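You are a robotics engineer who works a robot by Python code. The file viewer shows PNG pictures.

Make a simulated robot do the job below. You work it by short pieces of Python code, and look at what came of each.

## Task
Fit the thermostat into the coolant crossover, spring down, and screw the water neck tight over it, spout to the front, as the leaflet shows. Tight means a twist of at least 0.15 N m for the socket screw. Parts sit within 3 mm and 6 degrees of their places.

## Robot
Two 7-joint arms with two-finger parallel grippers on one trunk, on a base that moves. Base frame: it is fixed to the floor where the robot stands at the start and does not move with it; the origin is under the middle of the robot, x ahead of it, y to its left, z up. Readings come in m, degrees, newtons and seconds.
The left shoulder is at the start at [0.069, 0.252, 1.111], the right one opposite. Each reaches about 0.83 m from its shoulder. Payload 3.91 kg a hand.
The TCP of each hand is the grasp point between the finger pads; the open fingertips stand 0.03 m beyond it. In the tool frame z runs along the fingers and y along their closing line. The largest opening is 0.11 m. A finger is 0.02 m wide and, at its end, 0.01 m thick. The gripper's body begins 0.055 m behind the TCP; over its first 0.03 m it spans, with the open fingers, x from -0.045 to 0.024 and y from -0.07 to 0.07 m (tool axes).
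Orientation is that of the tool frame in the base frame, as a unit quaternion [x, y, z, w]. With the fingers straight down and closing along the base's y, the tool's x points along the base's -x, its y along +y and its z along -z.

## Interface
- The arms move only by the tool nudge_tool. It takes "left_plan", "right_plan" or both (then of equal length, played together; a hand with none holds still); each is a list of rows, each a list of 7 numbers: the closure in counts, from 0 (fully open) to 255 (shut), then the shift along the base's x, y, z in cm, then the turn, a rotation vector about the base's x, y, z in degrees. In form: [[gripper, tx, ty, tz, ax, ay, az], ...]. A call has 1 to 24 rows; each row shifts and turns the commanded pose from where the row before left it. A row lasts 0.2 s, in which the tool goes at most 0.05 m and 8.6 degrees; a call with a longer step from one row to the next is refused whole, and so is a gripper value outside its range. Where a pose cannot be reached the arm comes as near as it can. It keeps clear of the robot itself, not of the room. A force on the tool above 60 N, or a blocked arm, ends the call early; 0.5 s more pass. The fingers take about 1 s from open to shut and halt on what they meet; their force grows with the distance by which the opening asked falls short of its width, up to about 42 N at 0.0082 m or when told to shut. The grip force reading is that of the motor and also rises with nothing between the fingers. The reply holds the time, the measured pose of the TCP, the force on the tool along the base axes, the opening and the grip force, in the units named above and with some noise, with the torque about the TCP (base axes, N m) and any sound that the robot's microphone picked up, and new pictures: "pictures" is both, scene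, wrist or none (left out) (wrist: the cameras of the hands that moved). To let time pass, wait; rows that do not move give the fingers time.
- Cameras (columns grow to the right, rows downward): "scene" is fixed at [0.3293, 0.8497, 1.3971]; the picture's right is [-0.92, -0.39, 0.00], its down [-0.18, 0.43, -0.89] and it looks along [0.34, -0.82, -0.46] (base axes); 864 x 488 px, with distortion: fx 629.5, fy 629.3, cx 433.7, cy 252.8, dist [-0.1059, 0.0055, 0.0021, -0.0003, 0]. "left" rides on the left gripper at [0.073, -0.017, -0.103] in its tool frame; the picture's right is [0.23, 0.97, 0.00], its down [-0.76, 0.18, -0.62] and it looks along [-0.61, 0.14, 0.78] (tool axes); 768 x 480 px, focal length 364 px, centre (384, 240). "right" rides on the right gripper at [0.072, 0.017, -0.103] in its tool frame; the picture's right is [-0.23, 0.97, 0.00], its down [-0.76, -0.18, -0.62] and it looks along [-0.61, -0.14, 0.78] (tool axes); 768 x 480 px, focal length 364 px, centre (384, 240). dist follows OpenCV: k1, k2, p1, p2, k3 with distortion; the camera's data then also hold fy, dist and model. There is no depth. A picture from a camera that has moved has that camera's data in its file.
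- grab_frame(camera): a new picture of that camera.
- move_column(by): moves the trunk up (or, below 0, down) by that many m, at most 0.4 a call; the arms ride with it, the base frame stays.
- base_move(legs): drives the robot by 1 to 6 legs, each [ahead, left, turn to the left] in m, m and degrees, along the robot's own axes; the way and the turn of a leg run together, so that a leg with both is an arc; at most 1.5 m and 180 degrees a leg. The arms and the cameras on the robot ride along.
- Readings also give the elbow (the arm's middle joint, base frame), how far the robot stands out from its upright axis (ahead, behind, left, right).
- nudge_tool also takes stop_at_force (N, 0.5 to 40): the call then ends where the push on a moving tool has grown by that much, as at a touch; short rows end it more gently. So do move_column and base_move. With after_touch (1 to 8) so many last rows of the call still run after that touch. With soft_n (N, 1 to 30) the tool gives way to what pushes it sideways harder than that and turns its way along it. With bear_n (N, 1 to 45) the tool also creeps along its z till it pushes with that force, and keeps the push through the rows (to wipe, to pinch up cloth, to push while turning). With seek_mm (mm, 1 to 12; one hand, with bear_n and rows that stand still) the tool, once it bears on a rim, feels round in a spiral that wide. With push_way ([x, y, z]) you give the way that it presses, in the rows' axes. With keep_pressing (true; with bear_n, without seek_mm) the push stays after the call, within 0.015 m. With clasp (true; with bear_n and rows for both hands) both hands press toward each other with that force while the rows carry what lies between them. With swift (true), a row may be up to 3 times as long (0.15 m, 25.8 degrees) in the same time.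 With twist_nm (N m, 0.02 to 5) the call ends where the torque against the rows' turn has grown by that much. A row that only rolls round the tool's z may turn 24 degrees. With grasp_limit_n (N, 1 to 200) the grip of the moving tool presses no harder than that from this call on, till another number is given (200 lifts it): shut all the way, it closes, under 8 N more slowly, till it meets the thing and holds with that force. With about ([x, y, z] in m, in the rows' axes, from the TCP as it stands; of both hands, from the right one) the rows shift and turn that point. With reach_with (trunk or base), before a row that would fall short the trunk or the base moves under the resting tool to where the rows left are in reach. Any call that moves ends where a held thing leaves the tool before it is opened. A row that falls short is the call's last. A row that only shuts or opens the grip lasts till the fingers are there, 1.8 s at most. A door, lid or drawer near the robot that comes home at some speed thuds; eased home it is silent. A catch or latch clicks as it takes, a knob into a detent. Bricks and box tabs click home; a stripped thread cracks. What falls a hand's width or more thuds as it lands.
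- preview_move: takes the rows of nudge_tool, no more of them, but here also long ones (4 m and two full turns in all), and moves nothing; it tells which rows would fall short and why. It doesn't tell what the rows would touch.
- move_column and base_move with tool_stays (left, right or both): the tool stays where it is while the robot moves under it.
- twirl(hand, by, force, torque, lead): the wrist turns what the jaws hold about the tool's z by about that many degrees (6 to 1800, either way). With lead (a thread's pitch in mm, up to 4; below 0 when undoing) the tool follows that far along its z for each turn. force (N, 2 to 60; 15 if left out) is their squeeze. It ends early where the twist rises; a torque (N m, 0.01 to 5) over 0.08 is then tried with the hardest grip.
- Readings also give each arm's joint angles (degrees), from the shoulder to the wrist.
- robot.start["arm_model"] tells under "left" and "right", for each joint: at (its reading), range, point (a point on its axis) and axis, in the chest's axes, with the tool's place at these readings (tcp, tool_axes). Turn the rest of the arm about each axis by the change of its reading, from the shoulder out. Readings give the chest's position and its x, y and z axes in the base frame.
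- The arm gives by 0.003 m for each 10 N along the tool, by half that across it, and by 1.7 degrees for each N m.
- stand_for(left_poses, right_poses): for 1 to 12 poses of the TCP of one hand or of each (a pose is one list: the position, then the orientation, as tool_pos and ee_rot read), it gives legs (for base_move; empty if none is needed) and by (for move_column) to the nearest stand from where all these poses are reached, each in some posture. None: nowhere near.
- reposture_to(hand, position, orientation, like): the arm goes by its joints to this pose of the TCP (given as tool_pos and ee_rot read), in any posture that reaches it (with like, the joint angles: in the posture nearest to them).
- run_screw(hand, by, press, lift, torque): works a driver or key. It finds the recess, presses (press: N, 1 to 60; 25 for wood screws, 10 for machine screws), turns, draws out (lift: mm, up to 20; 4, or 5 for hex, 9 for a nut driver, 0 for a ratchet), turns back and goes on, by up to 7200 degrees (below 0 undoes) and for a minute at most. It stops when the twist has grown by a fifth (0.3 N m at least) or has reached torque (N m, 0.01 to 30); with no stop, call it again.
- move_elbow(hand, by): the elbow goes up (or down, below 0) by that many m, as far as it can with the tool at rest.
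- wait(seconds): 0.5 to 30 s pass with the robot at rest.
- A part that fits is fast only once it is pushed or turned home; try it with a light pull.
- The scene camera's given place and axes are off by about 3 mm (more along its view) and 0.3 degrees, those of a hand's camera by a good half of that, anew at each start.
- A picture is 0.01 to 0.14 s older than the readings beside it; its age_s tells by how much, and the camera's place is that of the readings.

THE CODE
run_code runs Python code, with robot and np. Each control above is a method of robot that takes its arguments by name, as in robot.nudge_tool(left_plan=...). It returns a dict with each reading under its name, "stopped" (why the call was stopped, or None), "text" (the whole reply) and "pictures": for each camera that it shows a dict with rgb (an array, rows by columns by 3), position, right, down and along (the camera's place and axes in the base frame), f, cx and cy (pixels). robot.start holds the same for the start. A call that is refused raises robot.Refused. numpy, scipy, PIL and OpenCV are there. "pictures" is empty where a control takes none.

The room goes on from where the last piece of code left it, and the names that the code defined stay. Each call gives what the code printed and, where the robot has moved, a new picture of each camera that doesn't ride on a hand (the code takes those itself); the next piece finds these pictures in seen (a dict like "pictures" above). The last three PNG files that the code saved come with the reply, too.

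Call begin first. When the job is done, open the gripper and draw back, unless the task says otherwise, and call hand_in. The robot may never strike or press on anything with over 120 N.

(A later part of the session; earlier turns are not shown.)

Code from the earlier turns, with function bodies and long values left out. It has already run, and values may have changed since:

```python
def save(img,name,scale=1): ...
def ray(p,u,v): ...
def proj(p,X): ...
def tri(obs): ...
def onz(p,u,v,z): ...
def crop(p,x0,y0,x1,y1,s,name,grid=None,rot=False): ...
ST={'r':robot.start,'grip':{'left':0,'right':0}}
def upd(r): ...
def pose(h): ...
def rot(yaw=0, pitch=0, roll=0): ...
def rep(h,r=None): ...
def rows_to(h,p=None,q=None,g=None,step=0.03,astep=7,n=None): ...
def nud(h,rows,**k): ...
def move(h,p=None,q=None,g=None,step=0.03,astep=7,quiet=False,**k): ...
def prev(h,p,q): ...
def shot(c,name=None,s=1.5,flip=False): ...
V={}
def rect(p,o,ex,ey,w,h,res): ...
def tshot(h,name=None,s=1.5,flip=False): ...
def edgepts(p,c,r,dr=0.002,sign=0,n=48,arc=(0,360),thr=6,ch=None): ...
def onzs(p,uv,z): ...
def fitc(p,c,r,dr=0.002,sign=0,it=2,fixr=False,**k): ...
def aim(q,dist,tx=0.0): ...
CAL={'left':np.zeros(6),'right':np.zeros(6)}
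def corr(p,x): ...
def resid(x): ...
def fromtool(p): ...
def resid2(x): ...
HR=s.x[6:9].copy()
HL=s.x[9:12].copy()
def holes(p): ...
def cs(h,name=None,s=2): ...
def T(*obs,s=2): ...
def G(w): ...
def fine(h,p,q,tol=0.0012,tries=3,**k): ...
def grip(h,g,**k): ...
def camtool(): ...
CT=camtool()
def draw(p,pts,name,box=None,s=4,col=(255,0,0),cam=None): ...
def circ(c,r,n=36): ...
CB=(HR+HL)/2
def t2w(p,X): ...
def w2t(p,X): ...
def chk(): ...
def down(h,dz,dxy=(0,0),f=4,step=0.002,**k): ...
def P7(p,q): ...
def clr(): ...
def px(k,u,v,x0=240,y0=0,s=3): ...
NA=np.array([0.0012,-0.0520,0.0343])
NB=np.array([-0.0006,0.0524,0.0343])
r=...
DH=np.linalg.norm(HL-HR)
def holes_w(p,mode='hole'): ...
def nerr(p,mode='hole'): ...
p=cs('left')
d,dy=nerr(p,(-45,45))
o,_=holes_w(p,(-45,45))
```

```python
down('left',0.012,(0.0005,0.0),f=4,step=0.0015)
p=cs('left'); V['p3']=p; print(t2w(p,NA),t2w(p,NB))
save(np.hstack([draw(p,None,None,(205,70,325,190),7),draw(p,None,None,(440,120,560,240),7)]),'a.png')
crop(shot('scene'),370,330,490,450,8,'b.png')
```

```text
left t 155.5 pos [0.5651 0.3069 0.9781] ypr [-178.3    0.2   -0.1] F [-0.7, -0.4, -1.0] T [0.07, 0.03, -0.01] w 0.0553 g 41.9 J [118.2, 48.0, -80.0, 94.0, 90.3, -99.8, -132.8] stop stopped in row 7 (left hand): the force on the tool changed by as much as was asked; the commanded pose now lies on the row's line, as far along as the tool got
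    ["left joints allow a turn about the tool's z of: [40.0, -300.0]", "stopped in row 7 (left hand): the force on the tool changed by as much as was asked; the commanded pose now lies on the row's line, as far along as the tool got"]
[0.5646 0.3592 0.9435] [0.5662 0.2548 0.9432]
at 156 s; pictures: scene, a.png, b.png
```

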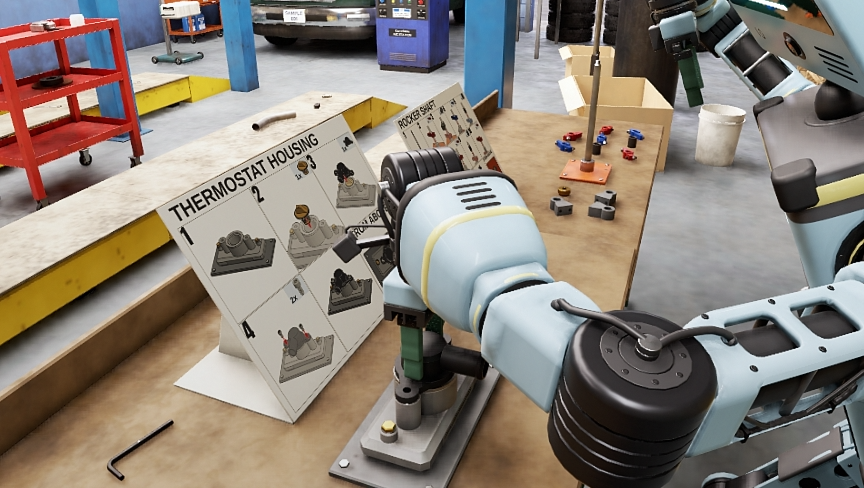

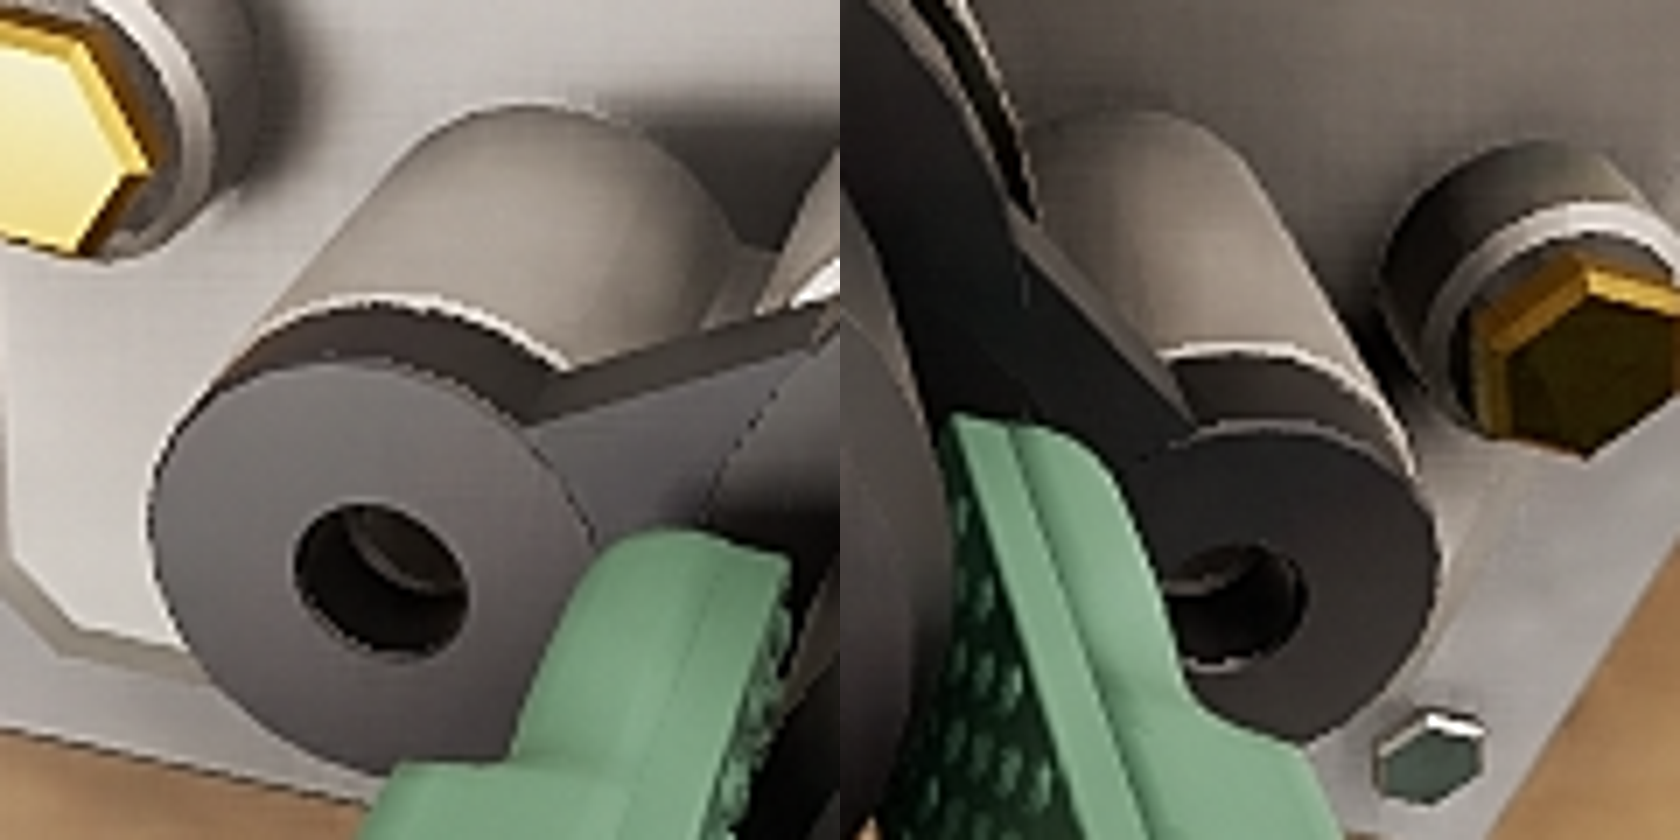

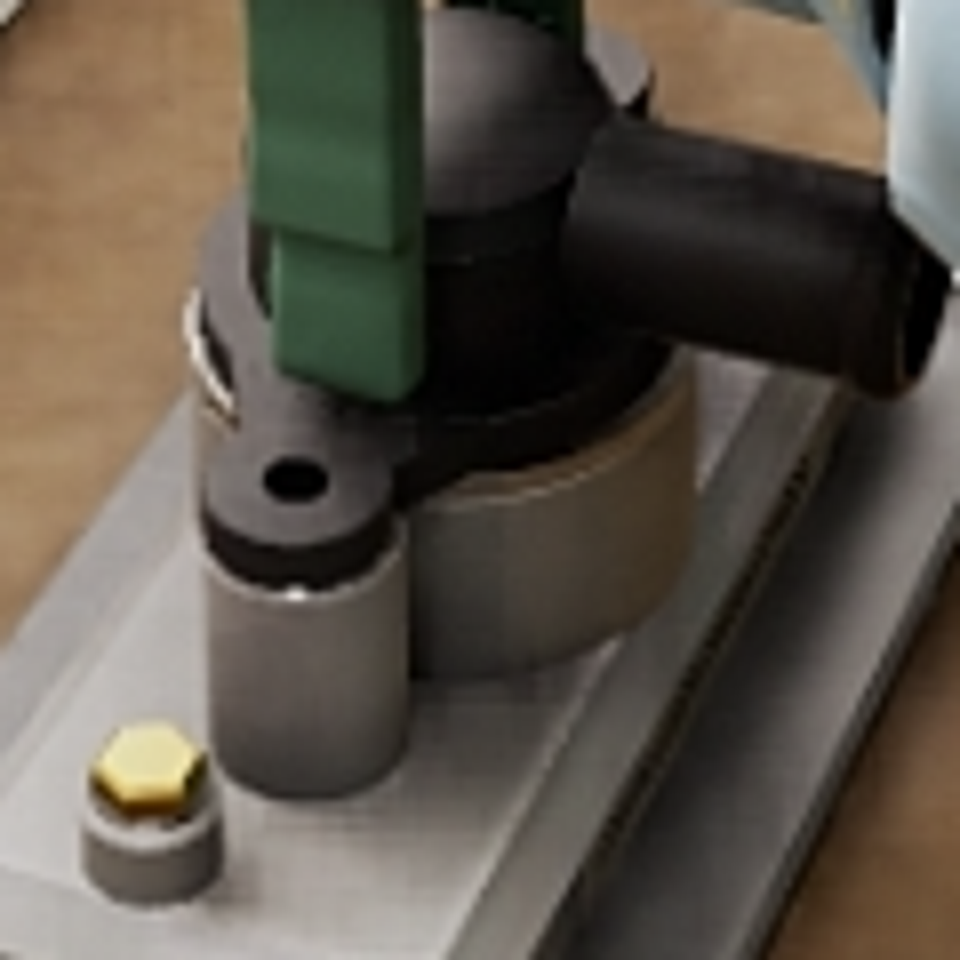

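```python
r=nud('left',[[255,0,0,0,0,0,0]]*6,bear_n=5); rep('left')
grip('left',G(0.072))
p0,q0=pose('left'); move('left',p0+[0,0,0.045],None,step=0.008)
def lookdown(c,yaw=0,pitch=-20,dist=0.19):
    q=rot(yaw,pitch); tp=np.array(c)+[0,0,dist]-q.apply(CT['position']); return tp,q
for nm,c in(('L',HL),('R',HR)):
    tp,q=lookdown(c,-179,-15,0.20); print(tp); prev('left',tp,q)
p=cs('left'); V['p4']=p
draw(p,None,'a.png',(160,0,600,300),3)
```

```text
left t 157.4 pos [0.5651 0.3066 0.9776] ypr [-178.2    0.1   -0.3] F [0.0, -0.2, 4.1] T [0.34, 0.01, 0.03] w 0.0553 g 42.1 J [118.2, 47.9, -80.0, 94.0, 90.1, -99.9, -132.7] stop None
    ["left joints allow a turn about the tool's z of: [40.0, -300.0]"]
left t 158.4 pos [0.5651 0.3065 0.9776] ypr [-178.2    0.1   -0.5] F [0.1, -0.4, 0.5] T [0.0, -0.02, -0.01] w 0.0725 g 0.1 J [118.2, 47.9, -80.0, 94.1, 90.1, -100.0, -132.6] stop None
    ["left joints allow a turn about the tool's z of: [40.0, -300.0]"]
left t 160.0 pos [0.5636 0.3076 1.0206] ypr [-178.3   -0.1    0. ] F [-0.4, -0.3, -0.1] T [0.03, -0.01, 0.0] w 0.0725 g 0.0 J [121.5, 47.0, -77.5, 92.6, 92.6, -104.4, -132.7] stop None
    ["left joints allow a turn about the tool's z of: [40.0, -300.0]"]
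[0.5153 0.3409 1.014 ]
every row is in reach
[0.5172 0.2363 1.0141]
every row is in reach
at 161 s; pictures: scene, a.png
```

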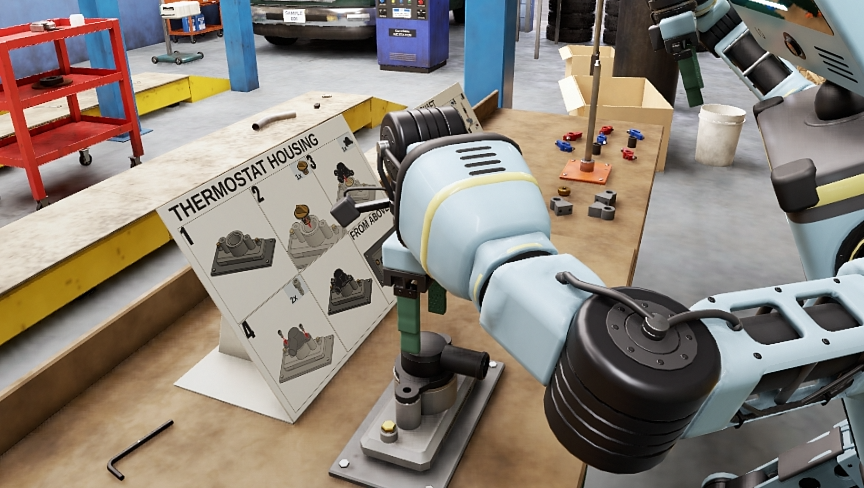

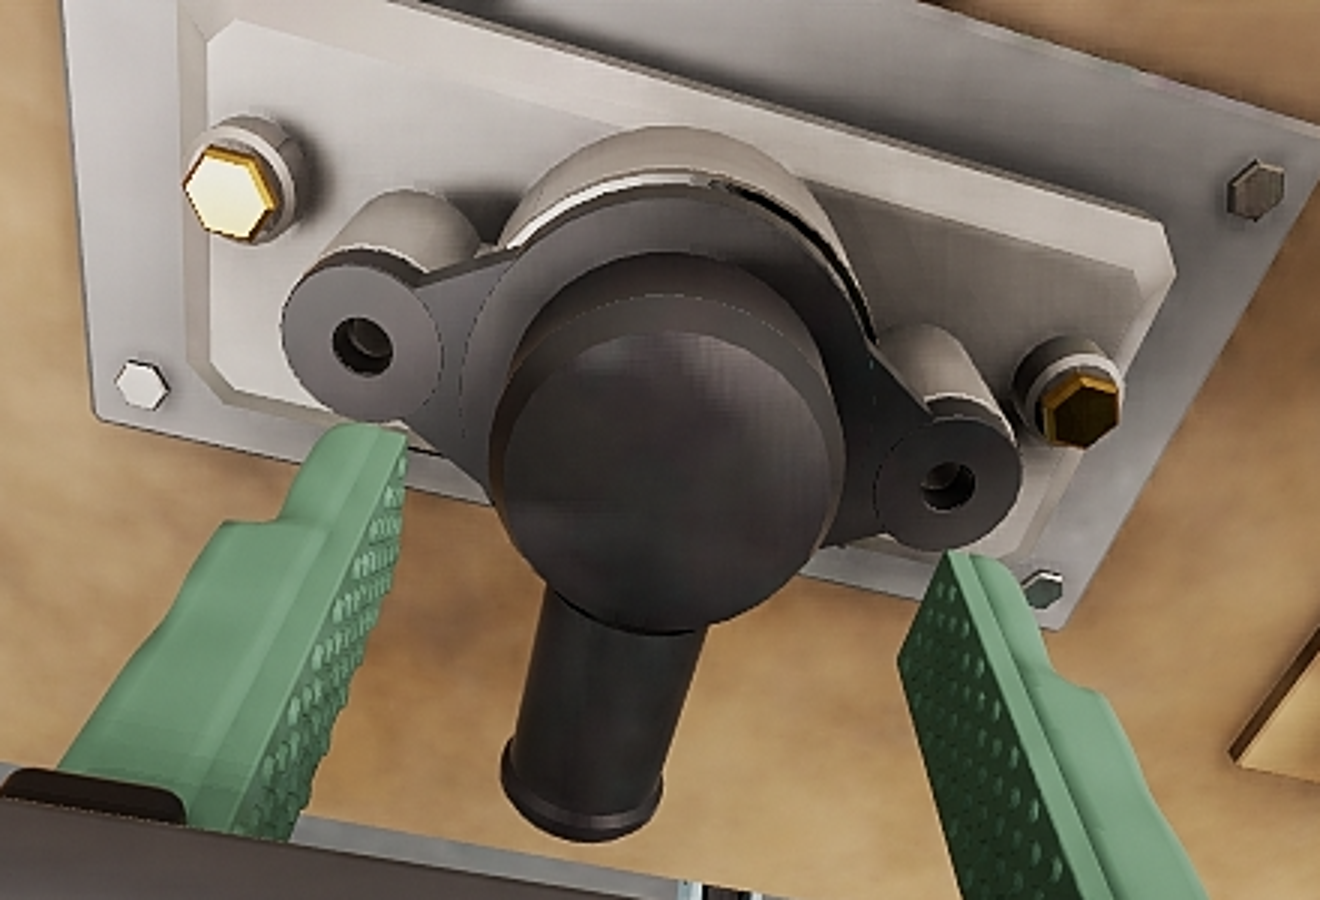

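```python
ims=[]
for nm,c in(('L',HL),('R',HR)):
    tp,q=lookdown(c,-179,-15,0.208); move('left',tp,q,step=0.015,quiet=True)
    p=cs('left'); V['h'+nm]=p; u,v=proj(p,c)[0].astype(int); print(p['position'])
    ims.append(draw(p,None,None,(u-40,v-40,u+40,v+40),10))
save(np.hstack(ims),'a.png')
```

```text
[0.5641 0.3587 1.1406]
[0.5611 0.2563 1.1415]
at 165 s; pictures: scene, a.png
```

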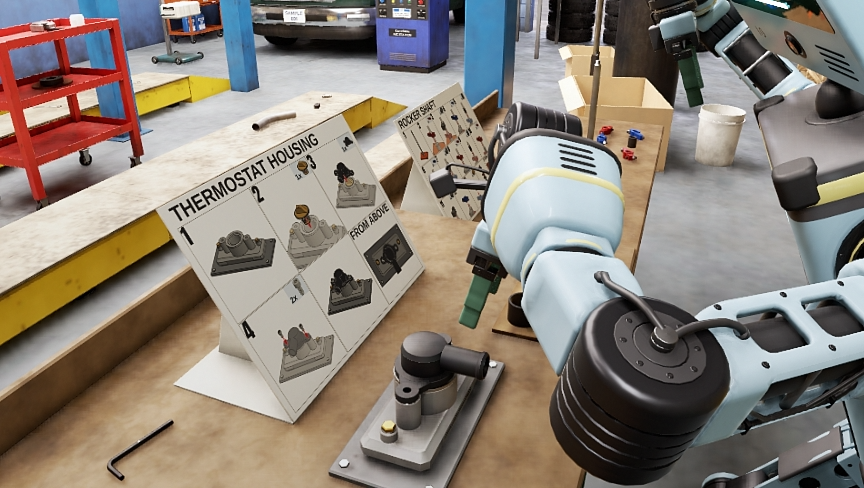

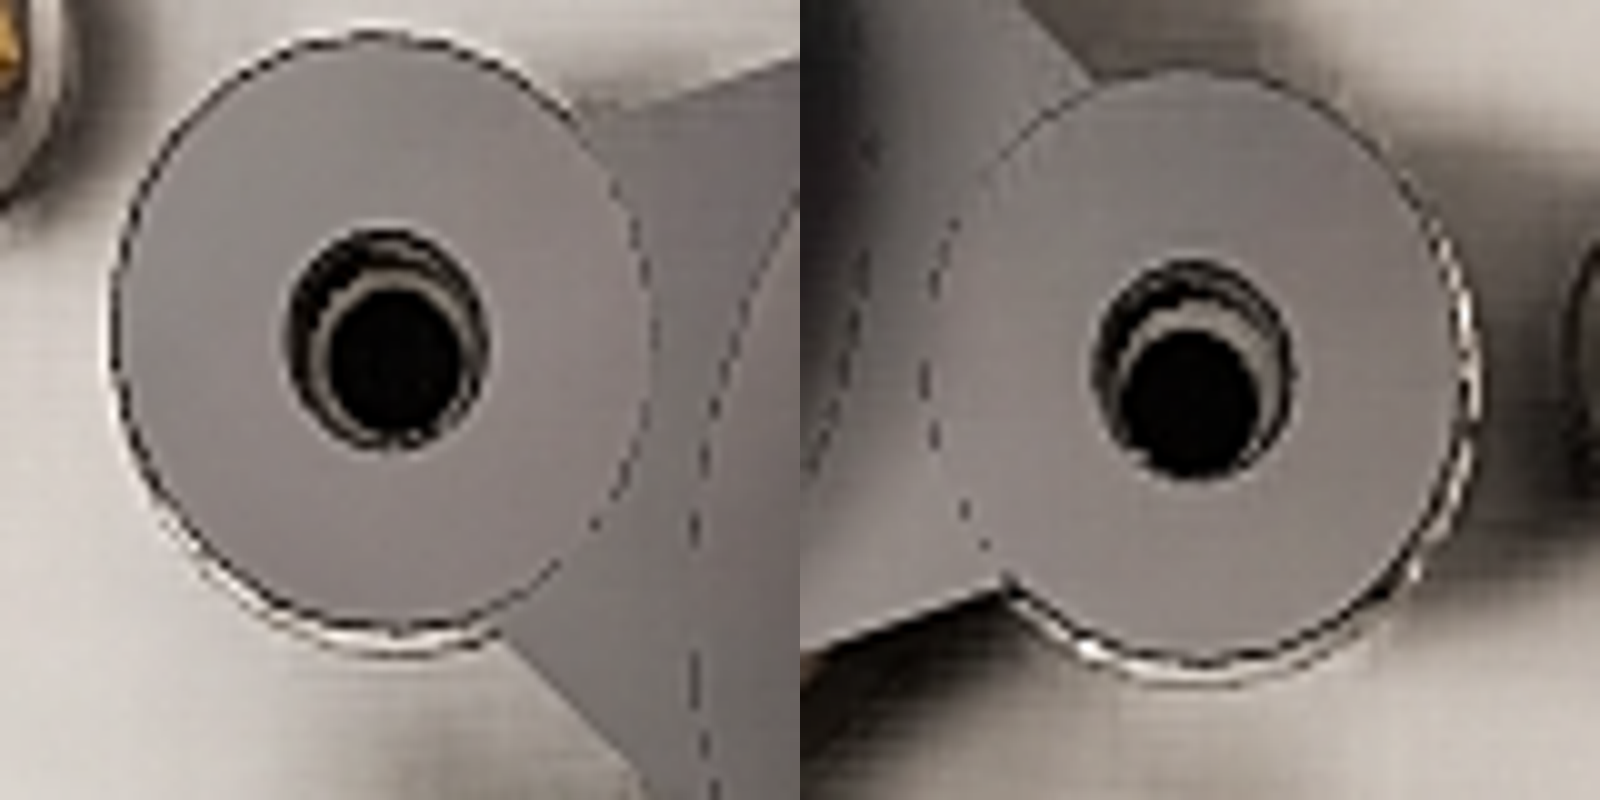

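```python
ZE=0.9425
for nm,c,blk in(('L',HL,(393,362)),('R',HR,(390,402))):
    p=V['h'+nm]; u,v=proj(p,c)[0].astype(int)
    e=fitc(p,[c[0]+0.001,c[1],ZE],0.0049,0.002,1); eo=fitc(p,e[0],0.0136,0.001,0)
    for z in(0.90,0.925):
        b=onz(*px(p,blk[0],blk[1],u-40,v-40,10),z)
        print(nm,e[0],round(e[1],4),eo[0],round(eo[1],4),'black',z,b,(e[0]-b)[:2]*1000)
# plug centroids (whole brass blob) as fiducials
def plug(p,guess):
    u,v=proj(p,guess)[0]; rgb=p['rgb'].astype(float); x0,y0=int(u)-28,int(v)-28
    if x0<0 or y0<0: return None
    w=rgb[y0:y0+57,x0:x0+57]; sat=(w[...,0]-w[...,2])/(w[...,0]+8)
    return w,sat,x0,y0
g=[T((V['p0'],229/3+160,190/3),(corr(V['c0'],CAL['left']),1033/2,346/2),s=1),T((V['p0'],1108/3+160,402/3),(corr(V['c0'],CAL['left']),443/2,221/2),s=1)]
print(g)
```

```text
L [0.5639 0.3596 0.9425] 0.0037 [0.5649 0.3609 0.9425] 0.0134 black 0.9 [0.5642 0.3604 0.9   ] [-0.2683 -0.7862]
L [0.5639 0.3596 0.9425] 0.0037 [0.5649 0.3609 0.9425] 0.0134 black 0.925 [0.5642 0.3602 0.925 ] [-0.2574 -0.6066]
R [0.5656 0.2554 0.9425] 0.005 [0.5654 0.2551 0.9425] 0.0133 black 0.9 [0.5649 0.2551 0.9   ] [0.6866 0.3138]
R [0.5656 0.2554 0.9425] 0.005 [0.5654 0.2551 0.9425] 0.0133 black 0.925 [0.5645 0.2553 0.925 ] [1.0842 0.188 ]
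[(array([0.5722, 0.3908, 0.9129]), [[1.6, -0.2], [1.4, 0.2]]), (array([0.5754, 0.2229, 0.9125]), [[1.4, 0.3], [1.7, -0.2]])]
at 165 s; pictures: none, as the robot has not moved
```

```python
PLG=[g[0][0],g[1][0]]
move('left',[0.52,0.20,1.06],rot(-150),g=G(0.03),quiet=True)
move('left',[0.508,-0.005,1.0],rot(-90),quiet=True)
move('left',[0.508,-0.005,0.965],rot(-90),step=0.01)
V['s0']=cs('left')
move('left',[0.508,-0.005,0.965],rot(0),step=0.01)
V['s1']=cs('left')
save(np.hstack([draw(V['s0'],None,None,(290,90,470,290),4),draw(V['s1'],None,None,(240,40,420,240),4)]),'a.png')
```

```text
left t 169.3 pos [ 0.5099 -0.0066  0.9641] ypr [-90.2   0.2   0.2] F [0.0, 0.6, -0.7] T [-0.02, -0.01, -0.01] w 0.03 g 0.1 J [126.5, 7.6, -92.1, 87.1, 97.6, -89.3, -11.4] stop None
    ["left joints allow a turn about the tool's z of: [160.0, -210.0]"]
left t 172.8 pos [ 0.5082 -0.0037  0.9668] ypr [ 0.1 -0.3 -0.1] F [0.3, 0.7, 0.6] T [0.01, -0.01, 0.0] w 0.03 g 0.0 J [129.2, 7.9, -94.8, 87.6, 100.5, -87.0, 78.4] stop None
    ["left joints allow a turn about the tool's z of: [250.0, -120.0]"]
at 173 s; pictures: scene, a.png
```

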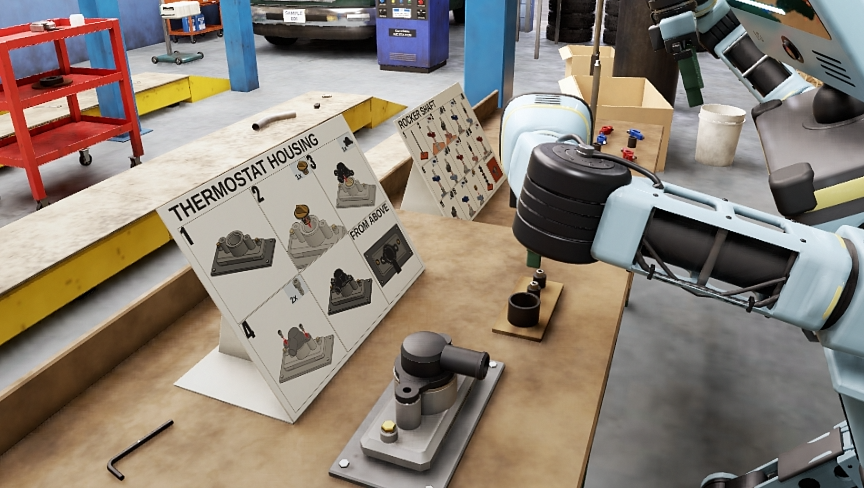

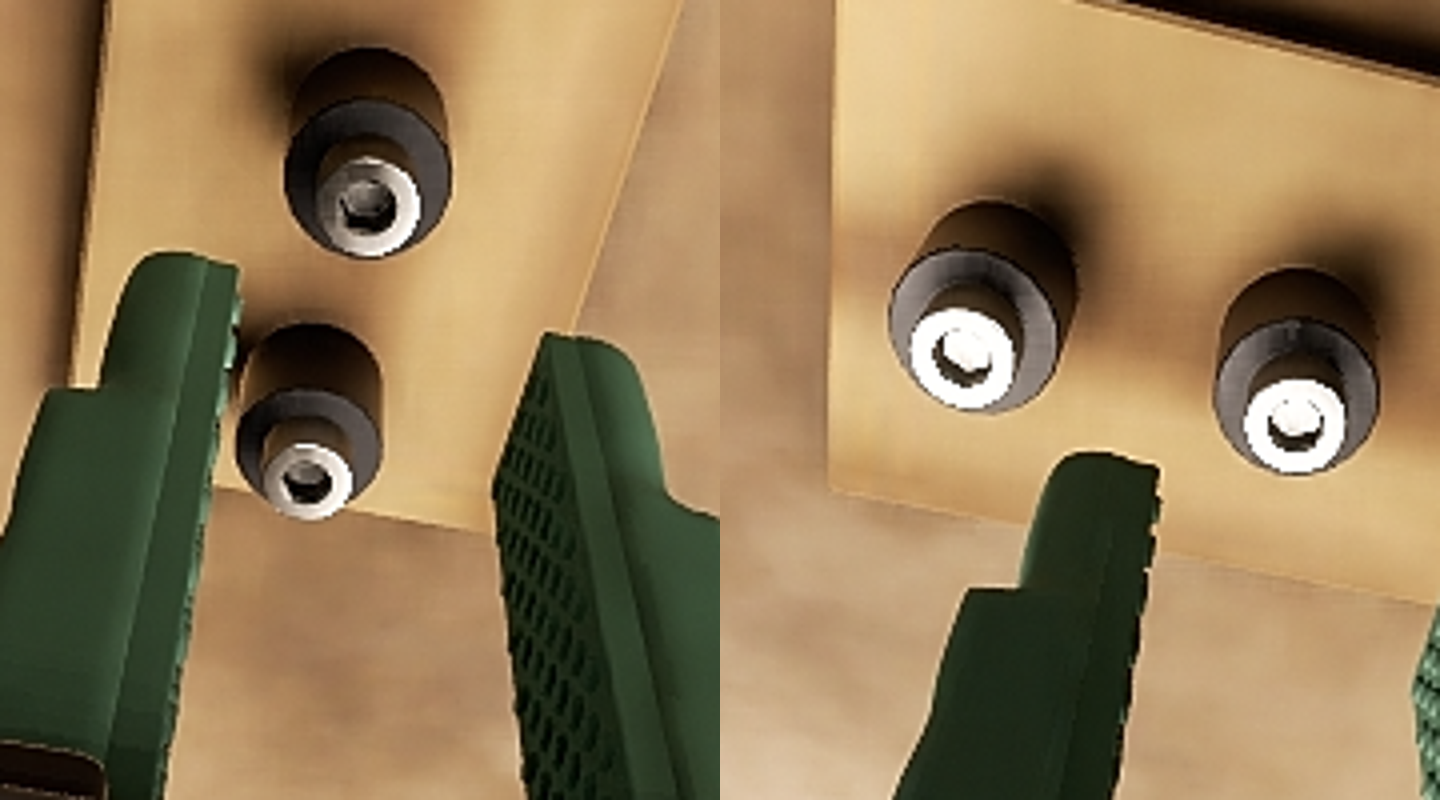

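```python
S1,r1=tri([px('s0',368,207,290,90,4),px('s1',1294-720,425,240,40,4),px('t0',563,226,0,0,2),px('t1',735,414,0,0,2)])
S2,r2=tri([px('s0',308,481,290,90,4),px('s1',962-720,357,240,40,4),px('t0',405,192,0,0,2),px('t1',712,511,0,0,2)])
print(S1,r1,S2,r2)
print('sleeve',tri([px('s0',368,177,290,90,4),px('s1',1296-720,396,240,40,4)]))
for k in('s0','s1'):
    for c in(S1,S2):
        f=fitc(V[k],c,0.0064,0.0015,-1); print(k,f[0],round(f[1],4),len(f[2]))
move('left',[S1[0],S1[1],0.95],rot(-90),g=G(0.026),step=0.01,quiet=True)
fine('left',[S1[0],S1[1],0.932],rot(-90))
p=cs('left'); f=fitc(p,S1,0.0064,0.002,-1); tc=t2w(p,[0,0,0.03]); print(f[0],f[1],len(f[2]),tc)
draw(p,circ(f[0],f[1],16),'a.png',(300,100,460,260),6)
```

```text
[ 0.5088 -0.0053  0.8917] [[0.1, 1.8], [1.1, -1.4], [1.2, -0.7], [1.4, 0.7]] [ 0.5093 -0.0478  0.8925] [[-0.6, 1.4], [1.0, -1.4], [0.8, -0.4], [1.4, 0.4]]
sleeve (array([ 0.5091, -0.005 ,  0.8817]), [[1.0, 1.2], [1.0, -1.1]])
s0 [ 0.5086 -0.0043  0.8917] 0.0065 48
s0 [ 0.5094 -0.0469  0.8925] 0.0064 46
s1 [ 0.5097 -0.0055  0.8917] 0.0064 48
s1 [ 0.5103 -0.0481  0.8925] 0.0064 48
left t 177.0 pos [ 0.5087 -0.0063  0.9317] ypr [-89.8   0.1   0.2] F [0.5, -0.3, 1.9] T [0.01, 0.01, -0.01] w 0.0259 g 0.0 J [122.1, 7.7, -93.1, 87.8, 93.3, -87.4, -10.4] stop None
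    ["left joints allow a turn about the tool's z of: [160.0, -180.0]"]
[ 0.5081 -0.0038  0.8917] 0.006508987195992304 40 [ 0.5084 -0.0051  0.9017]
at 178 s; pictures: scene, a.png
```

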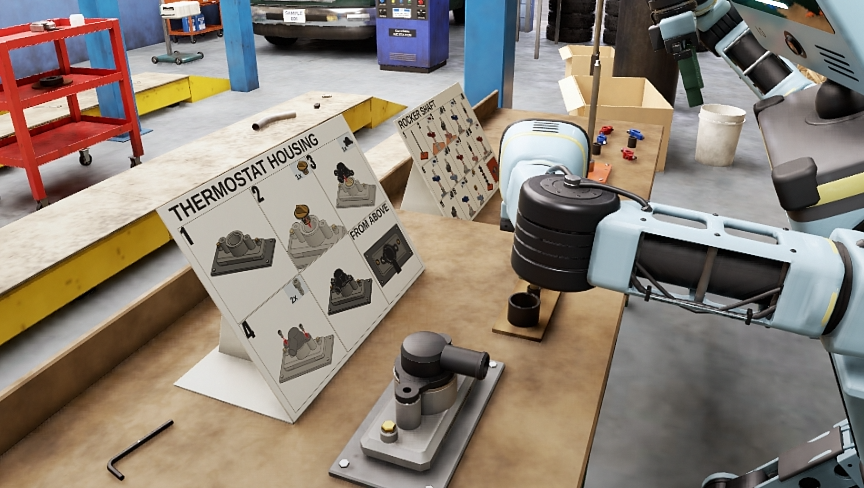

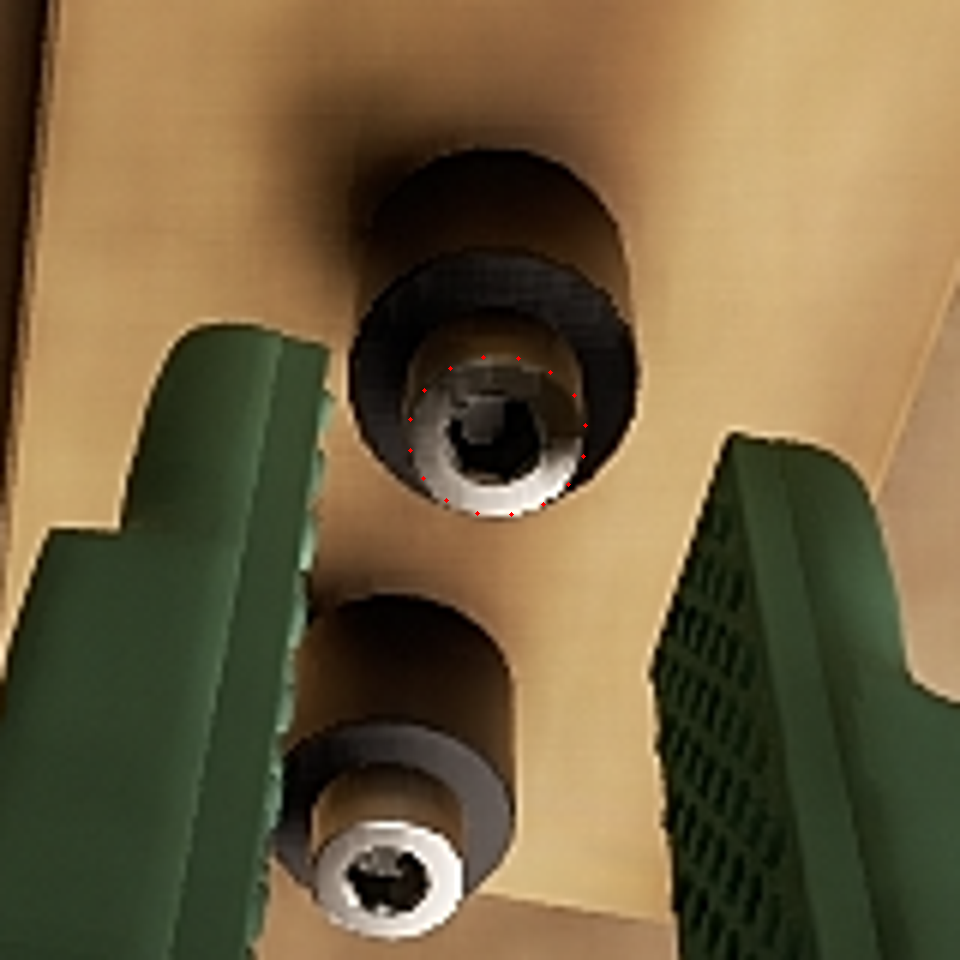

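```python
d=(f[0]-tc)[:2]
grip('left',G(0.020))
r=down('left',0.022,d*0.8,f=3,step=0.002)
p=cs('left'); f=fitc(p,[S1[0],S1[1],0.892],0.0064,0.002,-1); tc=t2w(p,[0,0,0.03]); print(f[0],f[1],len(f[2]),tc)
draw(p,circ(f[0],f[1],16),'a.png',(300,100,460,260),6)
```

```text
left t 178.1 pos [ 0.5087 -0.0062  0.9322] ypr [-89.8   0.    0.3] F [-0.7, -0.1, -0.1] T [-0.01, 0.03, 0.0] w 0.0198 g 0.1 J [122.1, 7.7, -93.1, 87.8, 93.3, -87.5, -10.4] stop None
    ["left joints allow a turn about the tool's z of: [160.0, -180.0]"]
left t 180.5 pos [ 0.509  -0.0053  0.9177] ypr [-89.8   0.    0.3] F [-0.2, 0.3, 1.0] T [0.03, 0.01, 0.0] w 0.0198 g 0.1 J [120.7, 7.8, -93.8, 88.2, 91.9, -86.5, -10.0] stop stopped in row 9 (left hand): the force on the tool changed by as much as was asked; the commanded pose now lies on the row's line, as far along as the tool got
    ["left joints allow a turn about the tool's z of: [160.0, -180.0]", "stopped in row 9 (left hand): the force on the tool changed by as much as was asked; the commanded pose now lies on the row's line, as far along as the tool got"]
[ 0.5086 -0.0042  0.892 ] 0.00624959585508731 32 [ 0.5074 -0.0055  0.8865]
at 181 s; pictures: scene, a.png
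```

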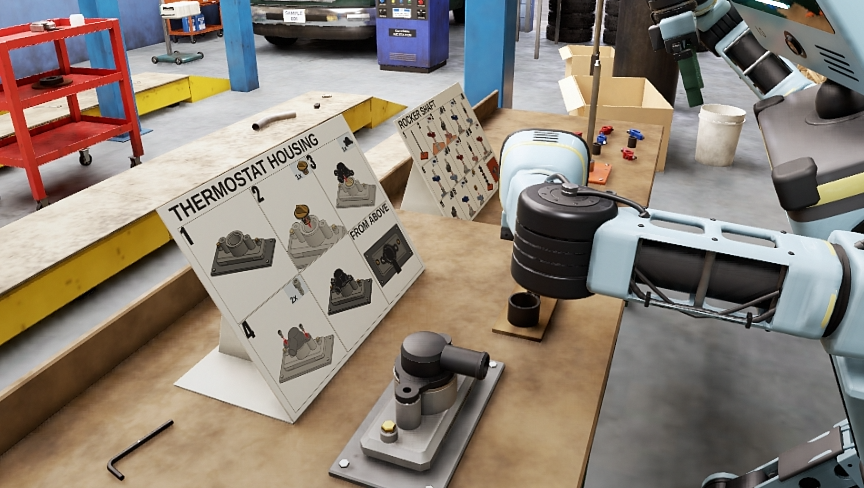

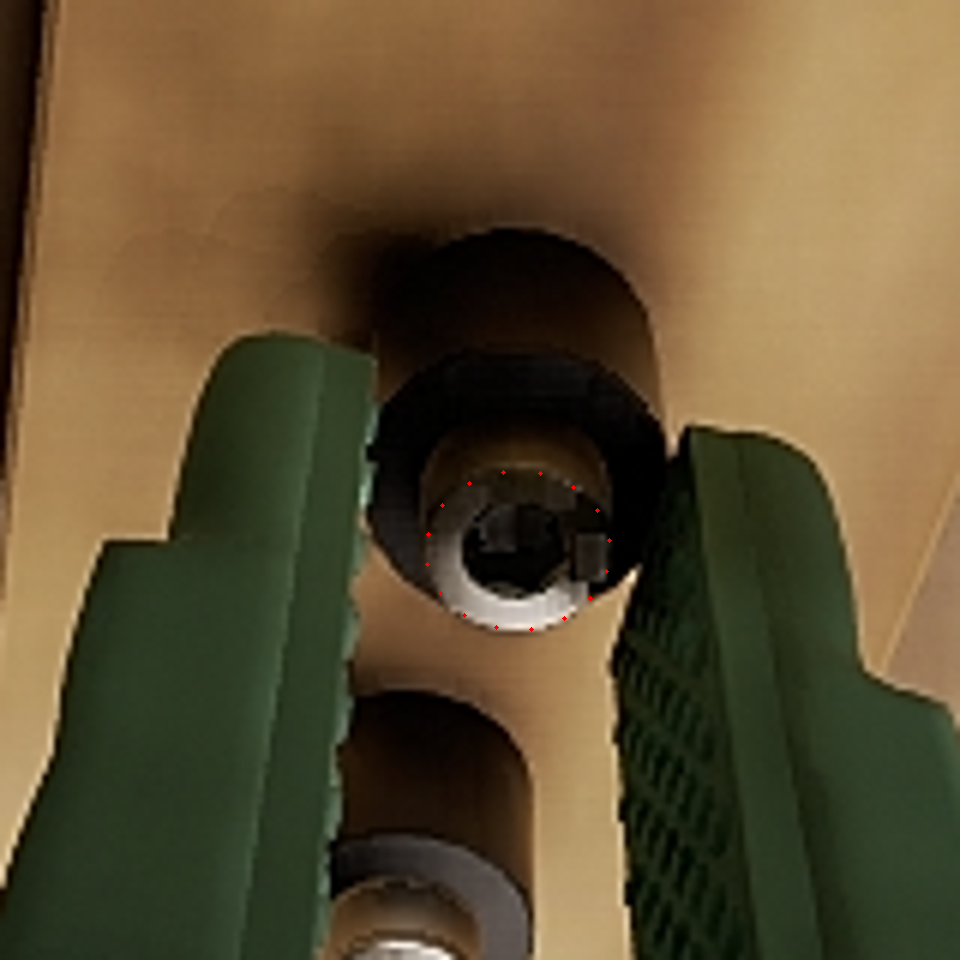

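```python
nud('left',[[ST['grip']['left'],0.10,0.10,0.04,0,0,0],[ST['grip']['left'],0,0,0,0,0,0]]); rep('left')
grip('left',255,grasp_limit_n=200)
ims=[draw(cs('left'),None,None,(320,110,440,250),5)]
for i in range(3):
    r=nud('left',[[255,0,0,0.2,0,0,0]]*5+[[255,0,0,0,0,0,0]]*2,stop_at_force=6); rep('left')
    if i!=1: ims.append(draw(cs('left'),None,None,(320,110,440,250),5))
    if r['stopped']: break
save(np.hstack(ims),'a.png')
```

```text
left t 181.5 pos [ 0.5078 -0.0064  0.9191] ypr [-89.8   0.    0.3] F [-0.1, 0.2, -0.3] T [0.03, 0.0, -0.01] w 0.0198 g 0.0 J [120.8, 7.9, -93.7, 88.1, 92.0, -86.6, -10.2] stop None
    ["left joints allow a turn about the tool's z of: [160.0, -180.0]"]
left t 182.1 pos [ 0.508  -0.0063  0.9191] ypr [-89.8   0.    0.3] F [0.3, -0.4, 0.3] T [0.0, 0.05, -0.02] w 0.0122 g 41.8 J [120.8, 7.9, -93.7, 88.1, 92.0, -86.6, -10.2] stop None
    ["left joints allow a turn about the tool's z of: [160.0, -180.0]"]
left t 184.2 pos [ 0.5088 -0.0043  0.9288] ypr [-89.8   0.    0.3] F [0.1, -0.4, -0.3] T [0.02, 0.01, -0.01] w 0.0122 g 41.7 J [121.5, 8.1, -92.9, 88.2, 92.7, -87.5, -10.4] stop None
    ["left joints allow a turn about the tool's z of: [160.0, -180.0]"]
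left t 186.3 pos [ 0.5115 -0.0039  0.9403] ypr [-89.8   0.    0.3] F [0.7, -0.2, -0.5] T [0.02, -0.01, -0.02] w 0.0122 g 42.3 J [122.2, 8.1, -92.1, 87.8, 93.4, -88.5, -10.6] stop None
    ["left joints allow a turn about the tool's z of: [160.0, -180.0]"]
left t 187.9 pos [ 0.5114 -0.0038  0.948 ] ypr [-89.8   0.    0.3] F [0.8, 0.4, 0.9] T [0.04, 0.04, 0.02] w 0.0122 g 42.5 J [122.9, 8.2, -91.4, 87.9, 94.0, -89.3, -10.7] stop None
    ["left joints allow a turn about the tool's z of: [160.0, -180.0]"]
at 188 s; pictures: scene, a.png
```

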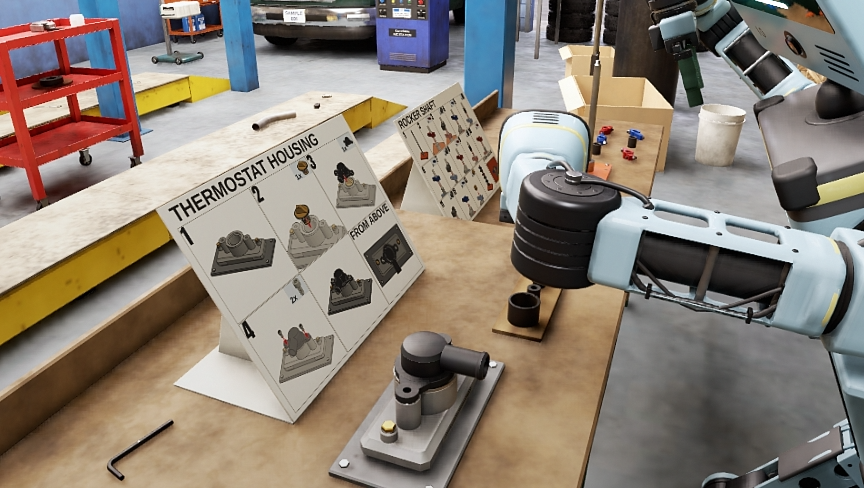

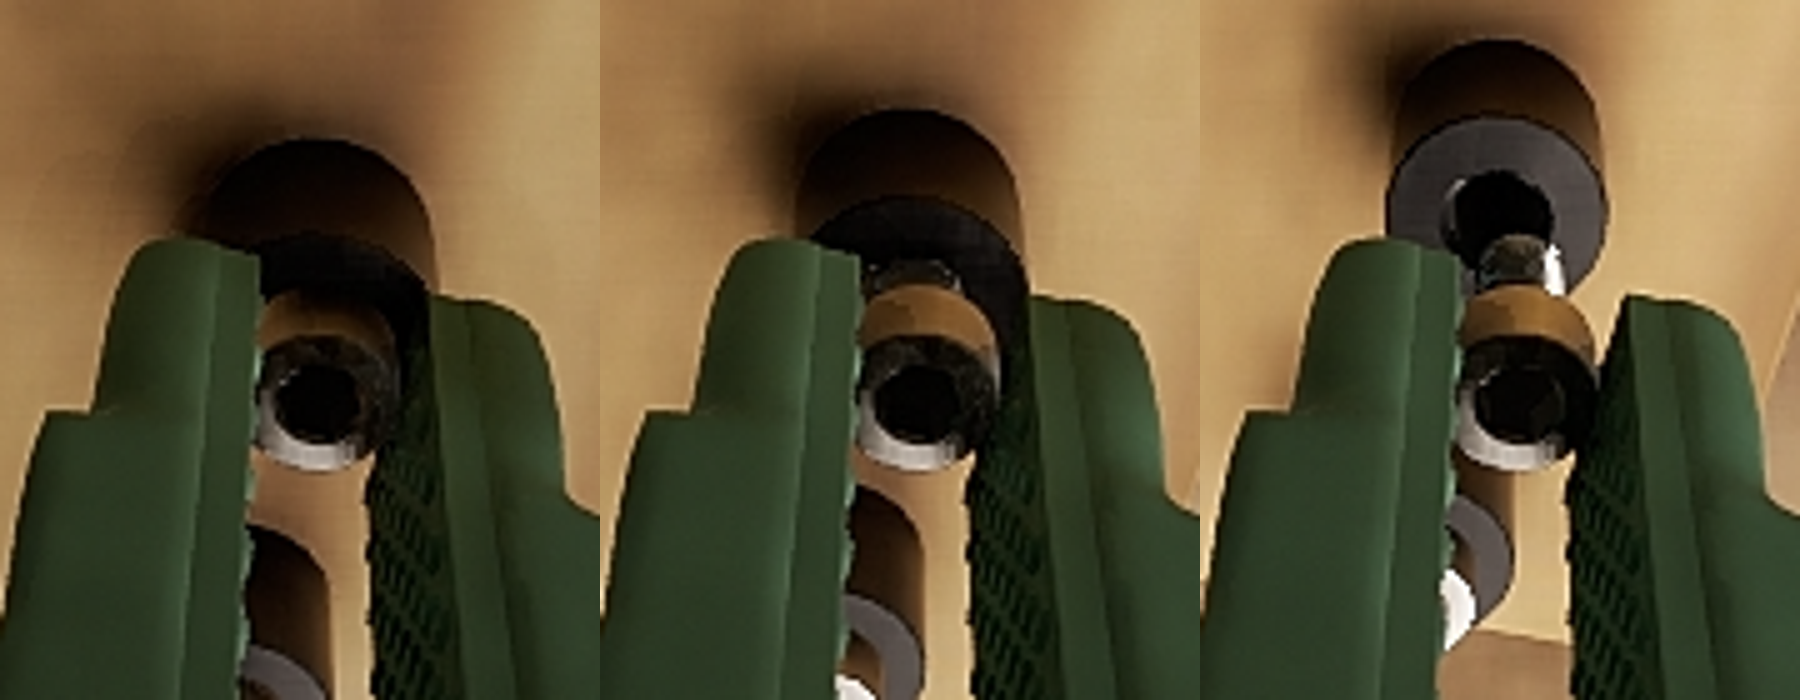

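```python
p0,q0=pose('left')
r=move('left',[p0[0],p0[1],1.05],None,step=0.012,quiet=True)
if not r['stopped']: r=move('left',[0.565,0.40,1.05],rot(-89),step=0.02)
p=cs('left'); pt=dict(CT); pt['rgb']=p['rgb']
for z in(0.025,0.026,0.027):
    c=onz(*px(pt,1525-1200,403,320,110,5),z); f=fitc(pt,c,0.0065,0.001,0,arc=(90,270),fixr=True); f2=fitc(pt,c,0.0065,0.001,0,fixr=True); print(z,c,f[0],f2[0])
c=f2[0]; c=onz(pt,*proj(pt,c)[0],0.026)
save(np.hstack([draw(pt,np.r_[circ(c,0.0065,16),circ(c+[0,0,0.008],0.0065,16),circ(c+[0,0,0.008+0.018],0.004,12)],None,(350,135,420,215),12),draw(pt,None,None,(350,135,420,215),12)]),'a.png')
sc=shot('scene'); u,v=proj(sc,t2w(p,[0,0,0.04]))[0].astype(int); draw(sc,[t2w(p,[0,0,z]) for z in(0.026,0.034,0.044,0.054)],'b.png',(u-40,v-40,u+40,v+40),10)
```

```text
left t 195.4 pos [0.5655 0.3988 1.0514] ypr [-89.4  -0.2  -0.2] F [1.1, -0.4, -0.3] T [0.02, 0.0, 0.02] w 0.0122 g 41.9 J [128.3, 54.8, -84.2, 86.0, 95.0, -104.7, -57.9] stop None
    ["left joints allow a turn about the tool's z of: [110.0, -230.0]"]
0.025 [0.0015 0.0007 0.025 ] [0.0014 0.0004 0.025 ] [0.0014 0.0004 0.025 ]
0.026 [0.0009 0.0008 0.026 ] [0.0008 0.0005 0.026 ] [0.0008 0.0005 0.026 ]
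0.027 [0.0003 0.0009 0.027 ] [0.0002 0.0007 0.027 ] [0.0002 0.0006 0.027 ]
at 196 s; pictures: scene, a.png, b.png
```

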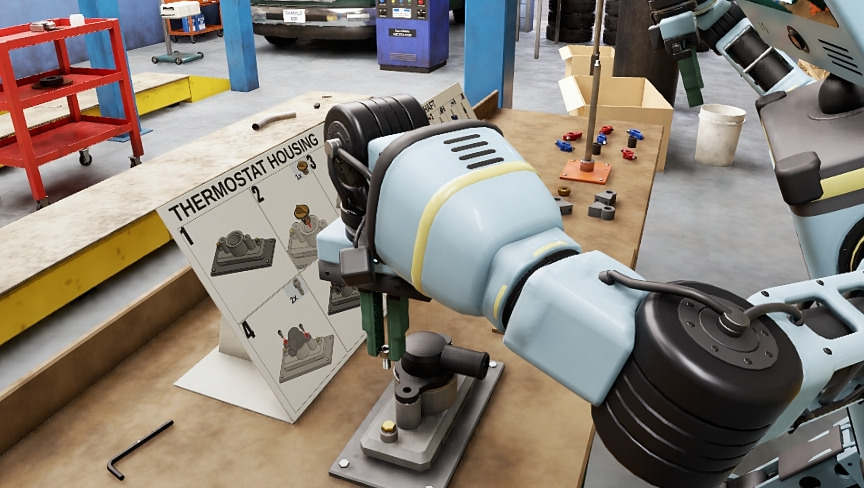

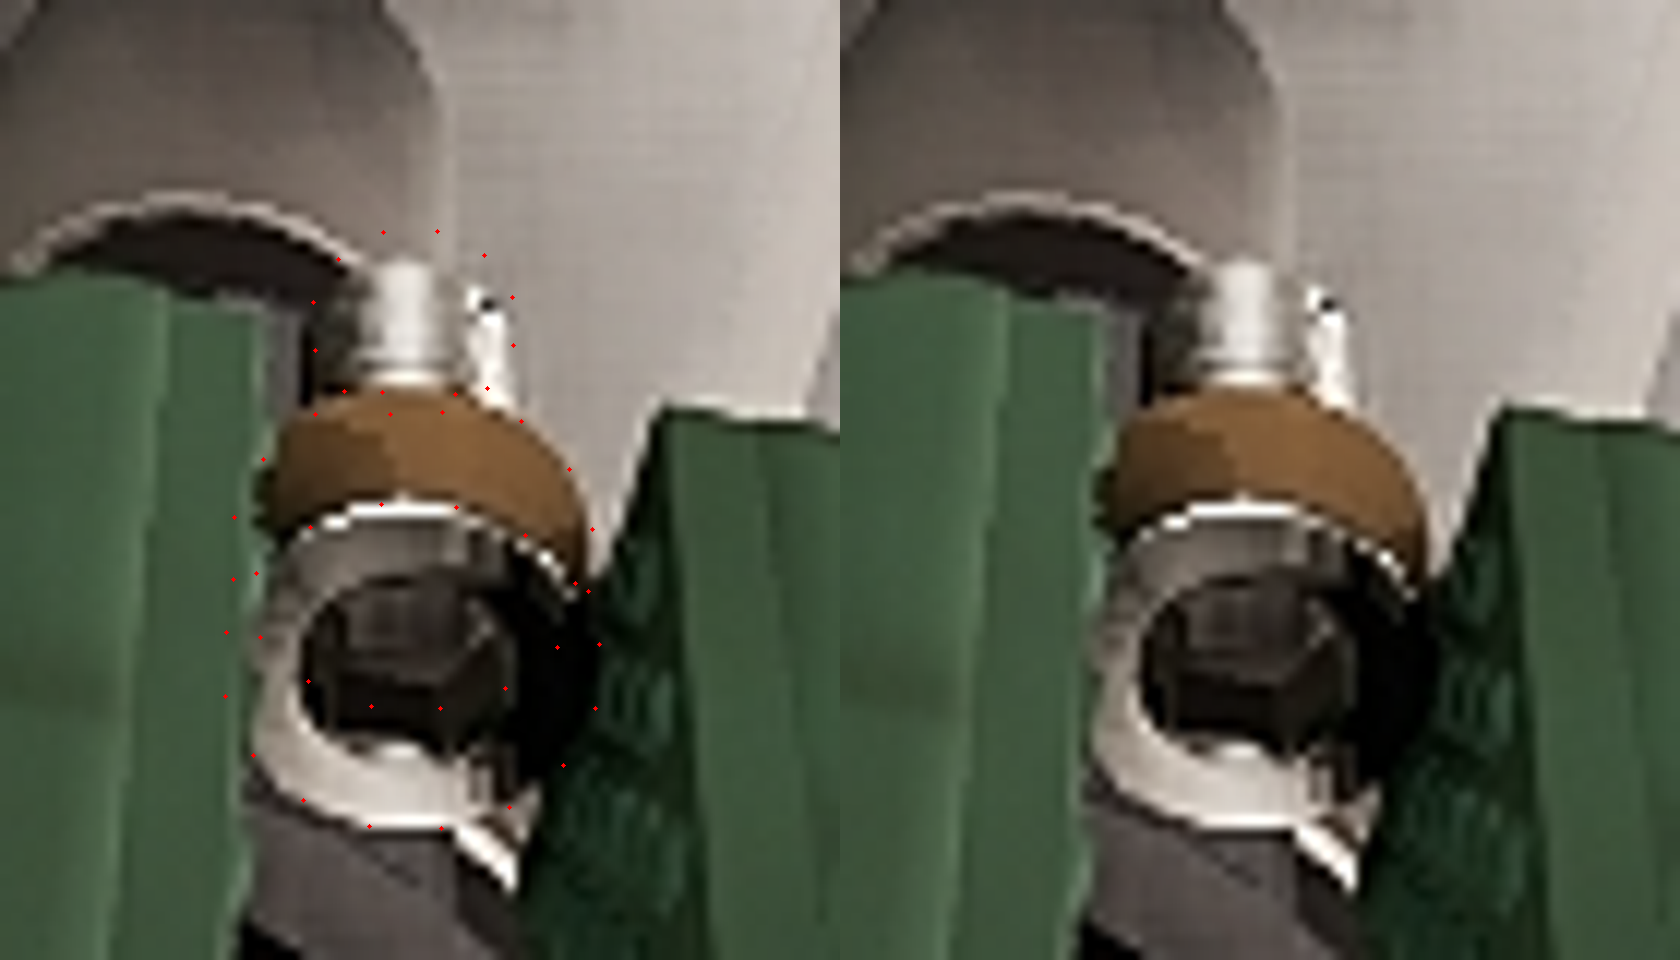

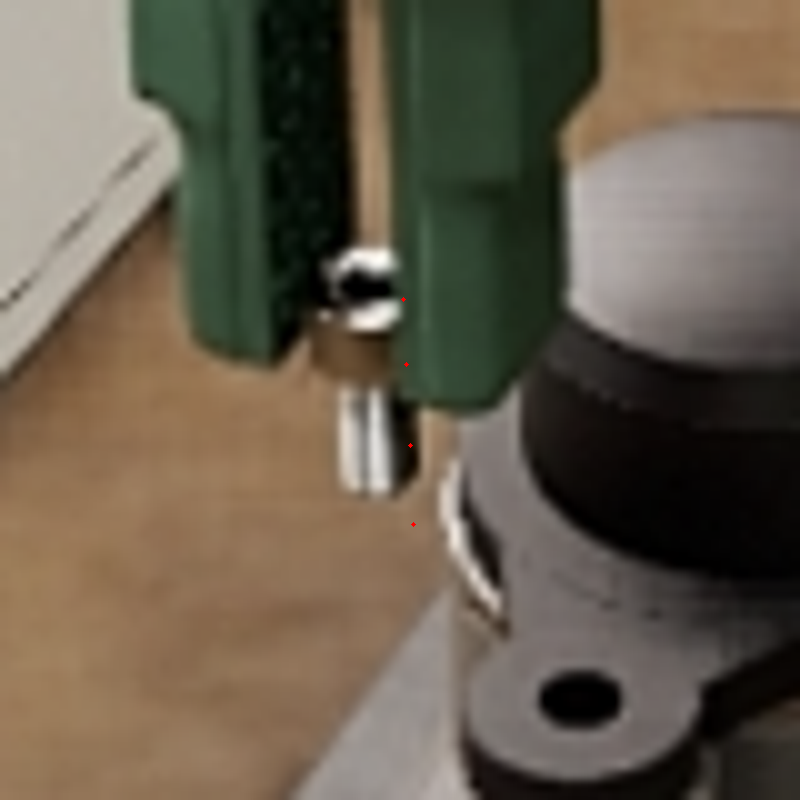

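```python
TIP=np.array([0.0008,0.0005,0.050])
EL=np.array([0.5635,0.3595,ZE]); ER=np.array([0.5650,0.2548,ZE])
def ear(p,E,show='a.png',arc=(-20,200)):
    f=fitc(p,E,0.0049,0.0025,1,fixr=True,arc=arc); 
    if f is not None: f=fitc(p,f[0],0.0049,0.0008,1,fixr=True,arc=arc)
    o=fitc(p,E,0.0134,0.002,0,fixr=True,arc=arc)
    tip=t2w(p,TIP); print('hole',None if f is None else (f[0],len(f[2])),'outer',o[0],len(o[2]),'tip',tip)
    if show:
        c=f[0] if f is not None else o[0]
        save(np.hstack([draw(p,np.r_[circ(c,0.0049,12),circ(c,0.0134,24),circ(tip,0.004,8)],None,(345,100,425,215),8),draw(p,None,None,(345,100,425,215),8)]),show)
    return (None if f is None else f[0]),o[0],tip
move('left',[EL[0]-0.0005,EL[1]-0.0008,1.025],rot(-89),step=0.01,quiet=True)
fine('left',[EL[0]-0.0005,EL[1]-0.0008,1.010],rot(-89))
p=cs('left'); h,o,tip=ear(p,EL)
```

```text
left t 197.8 pos [0.5632 0.3593 1.0094] ypr [-88.9   0.3   0.2] F [0.0, -1.3, -0.2] T [0.0, 0.01, 0.03] w 0.0122 g 42.1 J [124.7, 53.6, -83.7, 91.8, 94.1, -100.7, -50.6] stop None
    ["left joints allow a turn about the tool's z of: [120.0, -220.0]"]
hole (array([0.5621, 0.3596, 0.9425]), 48) outer [0.5621 0.3593 0.9425] 43 tip [0.5614 0.3602 0.9591]
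at 198 s; pictures: scene, a.png
```

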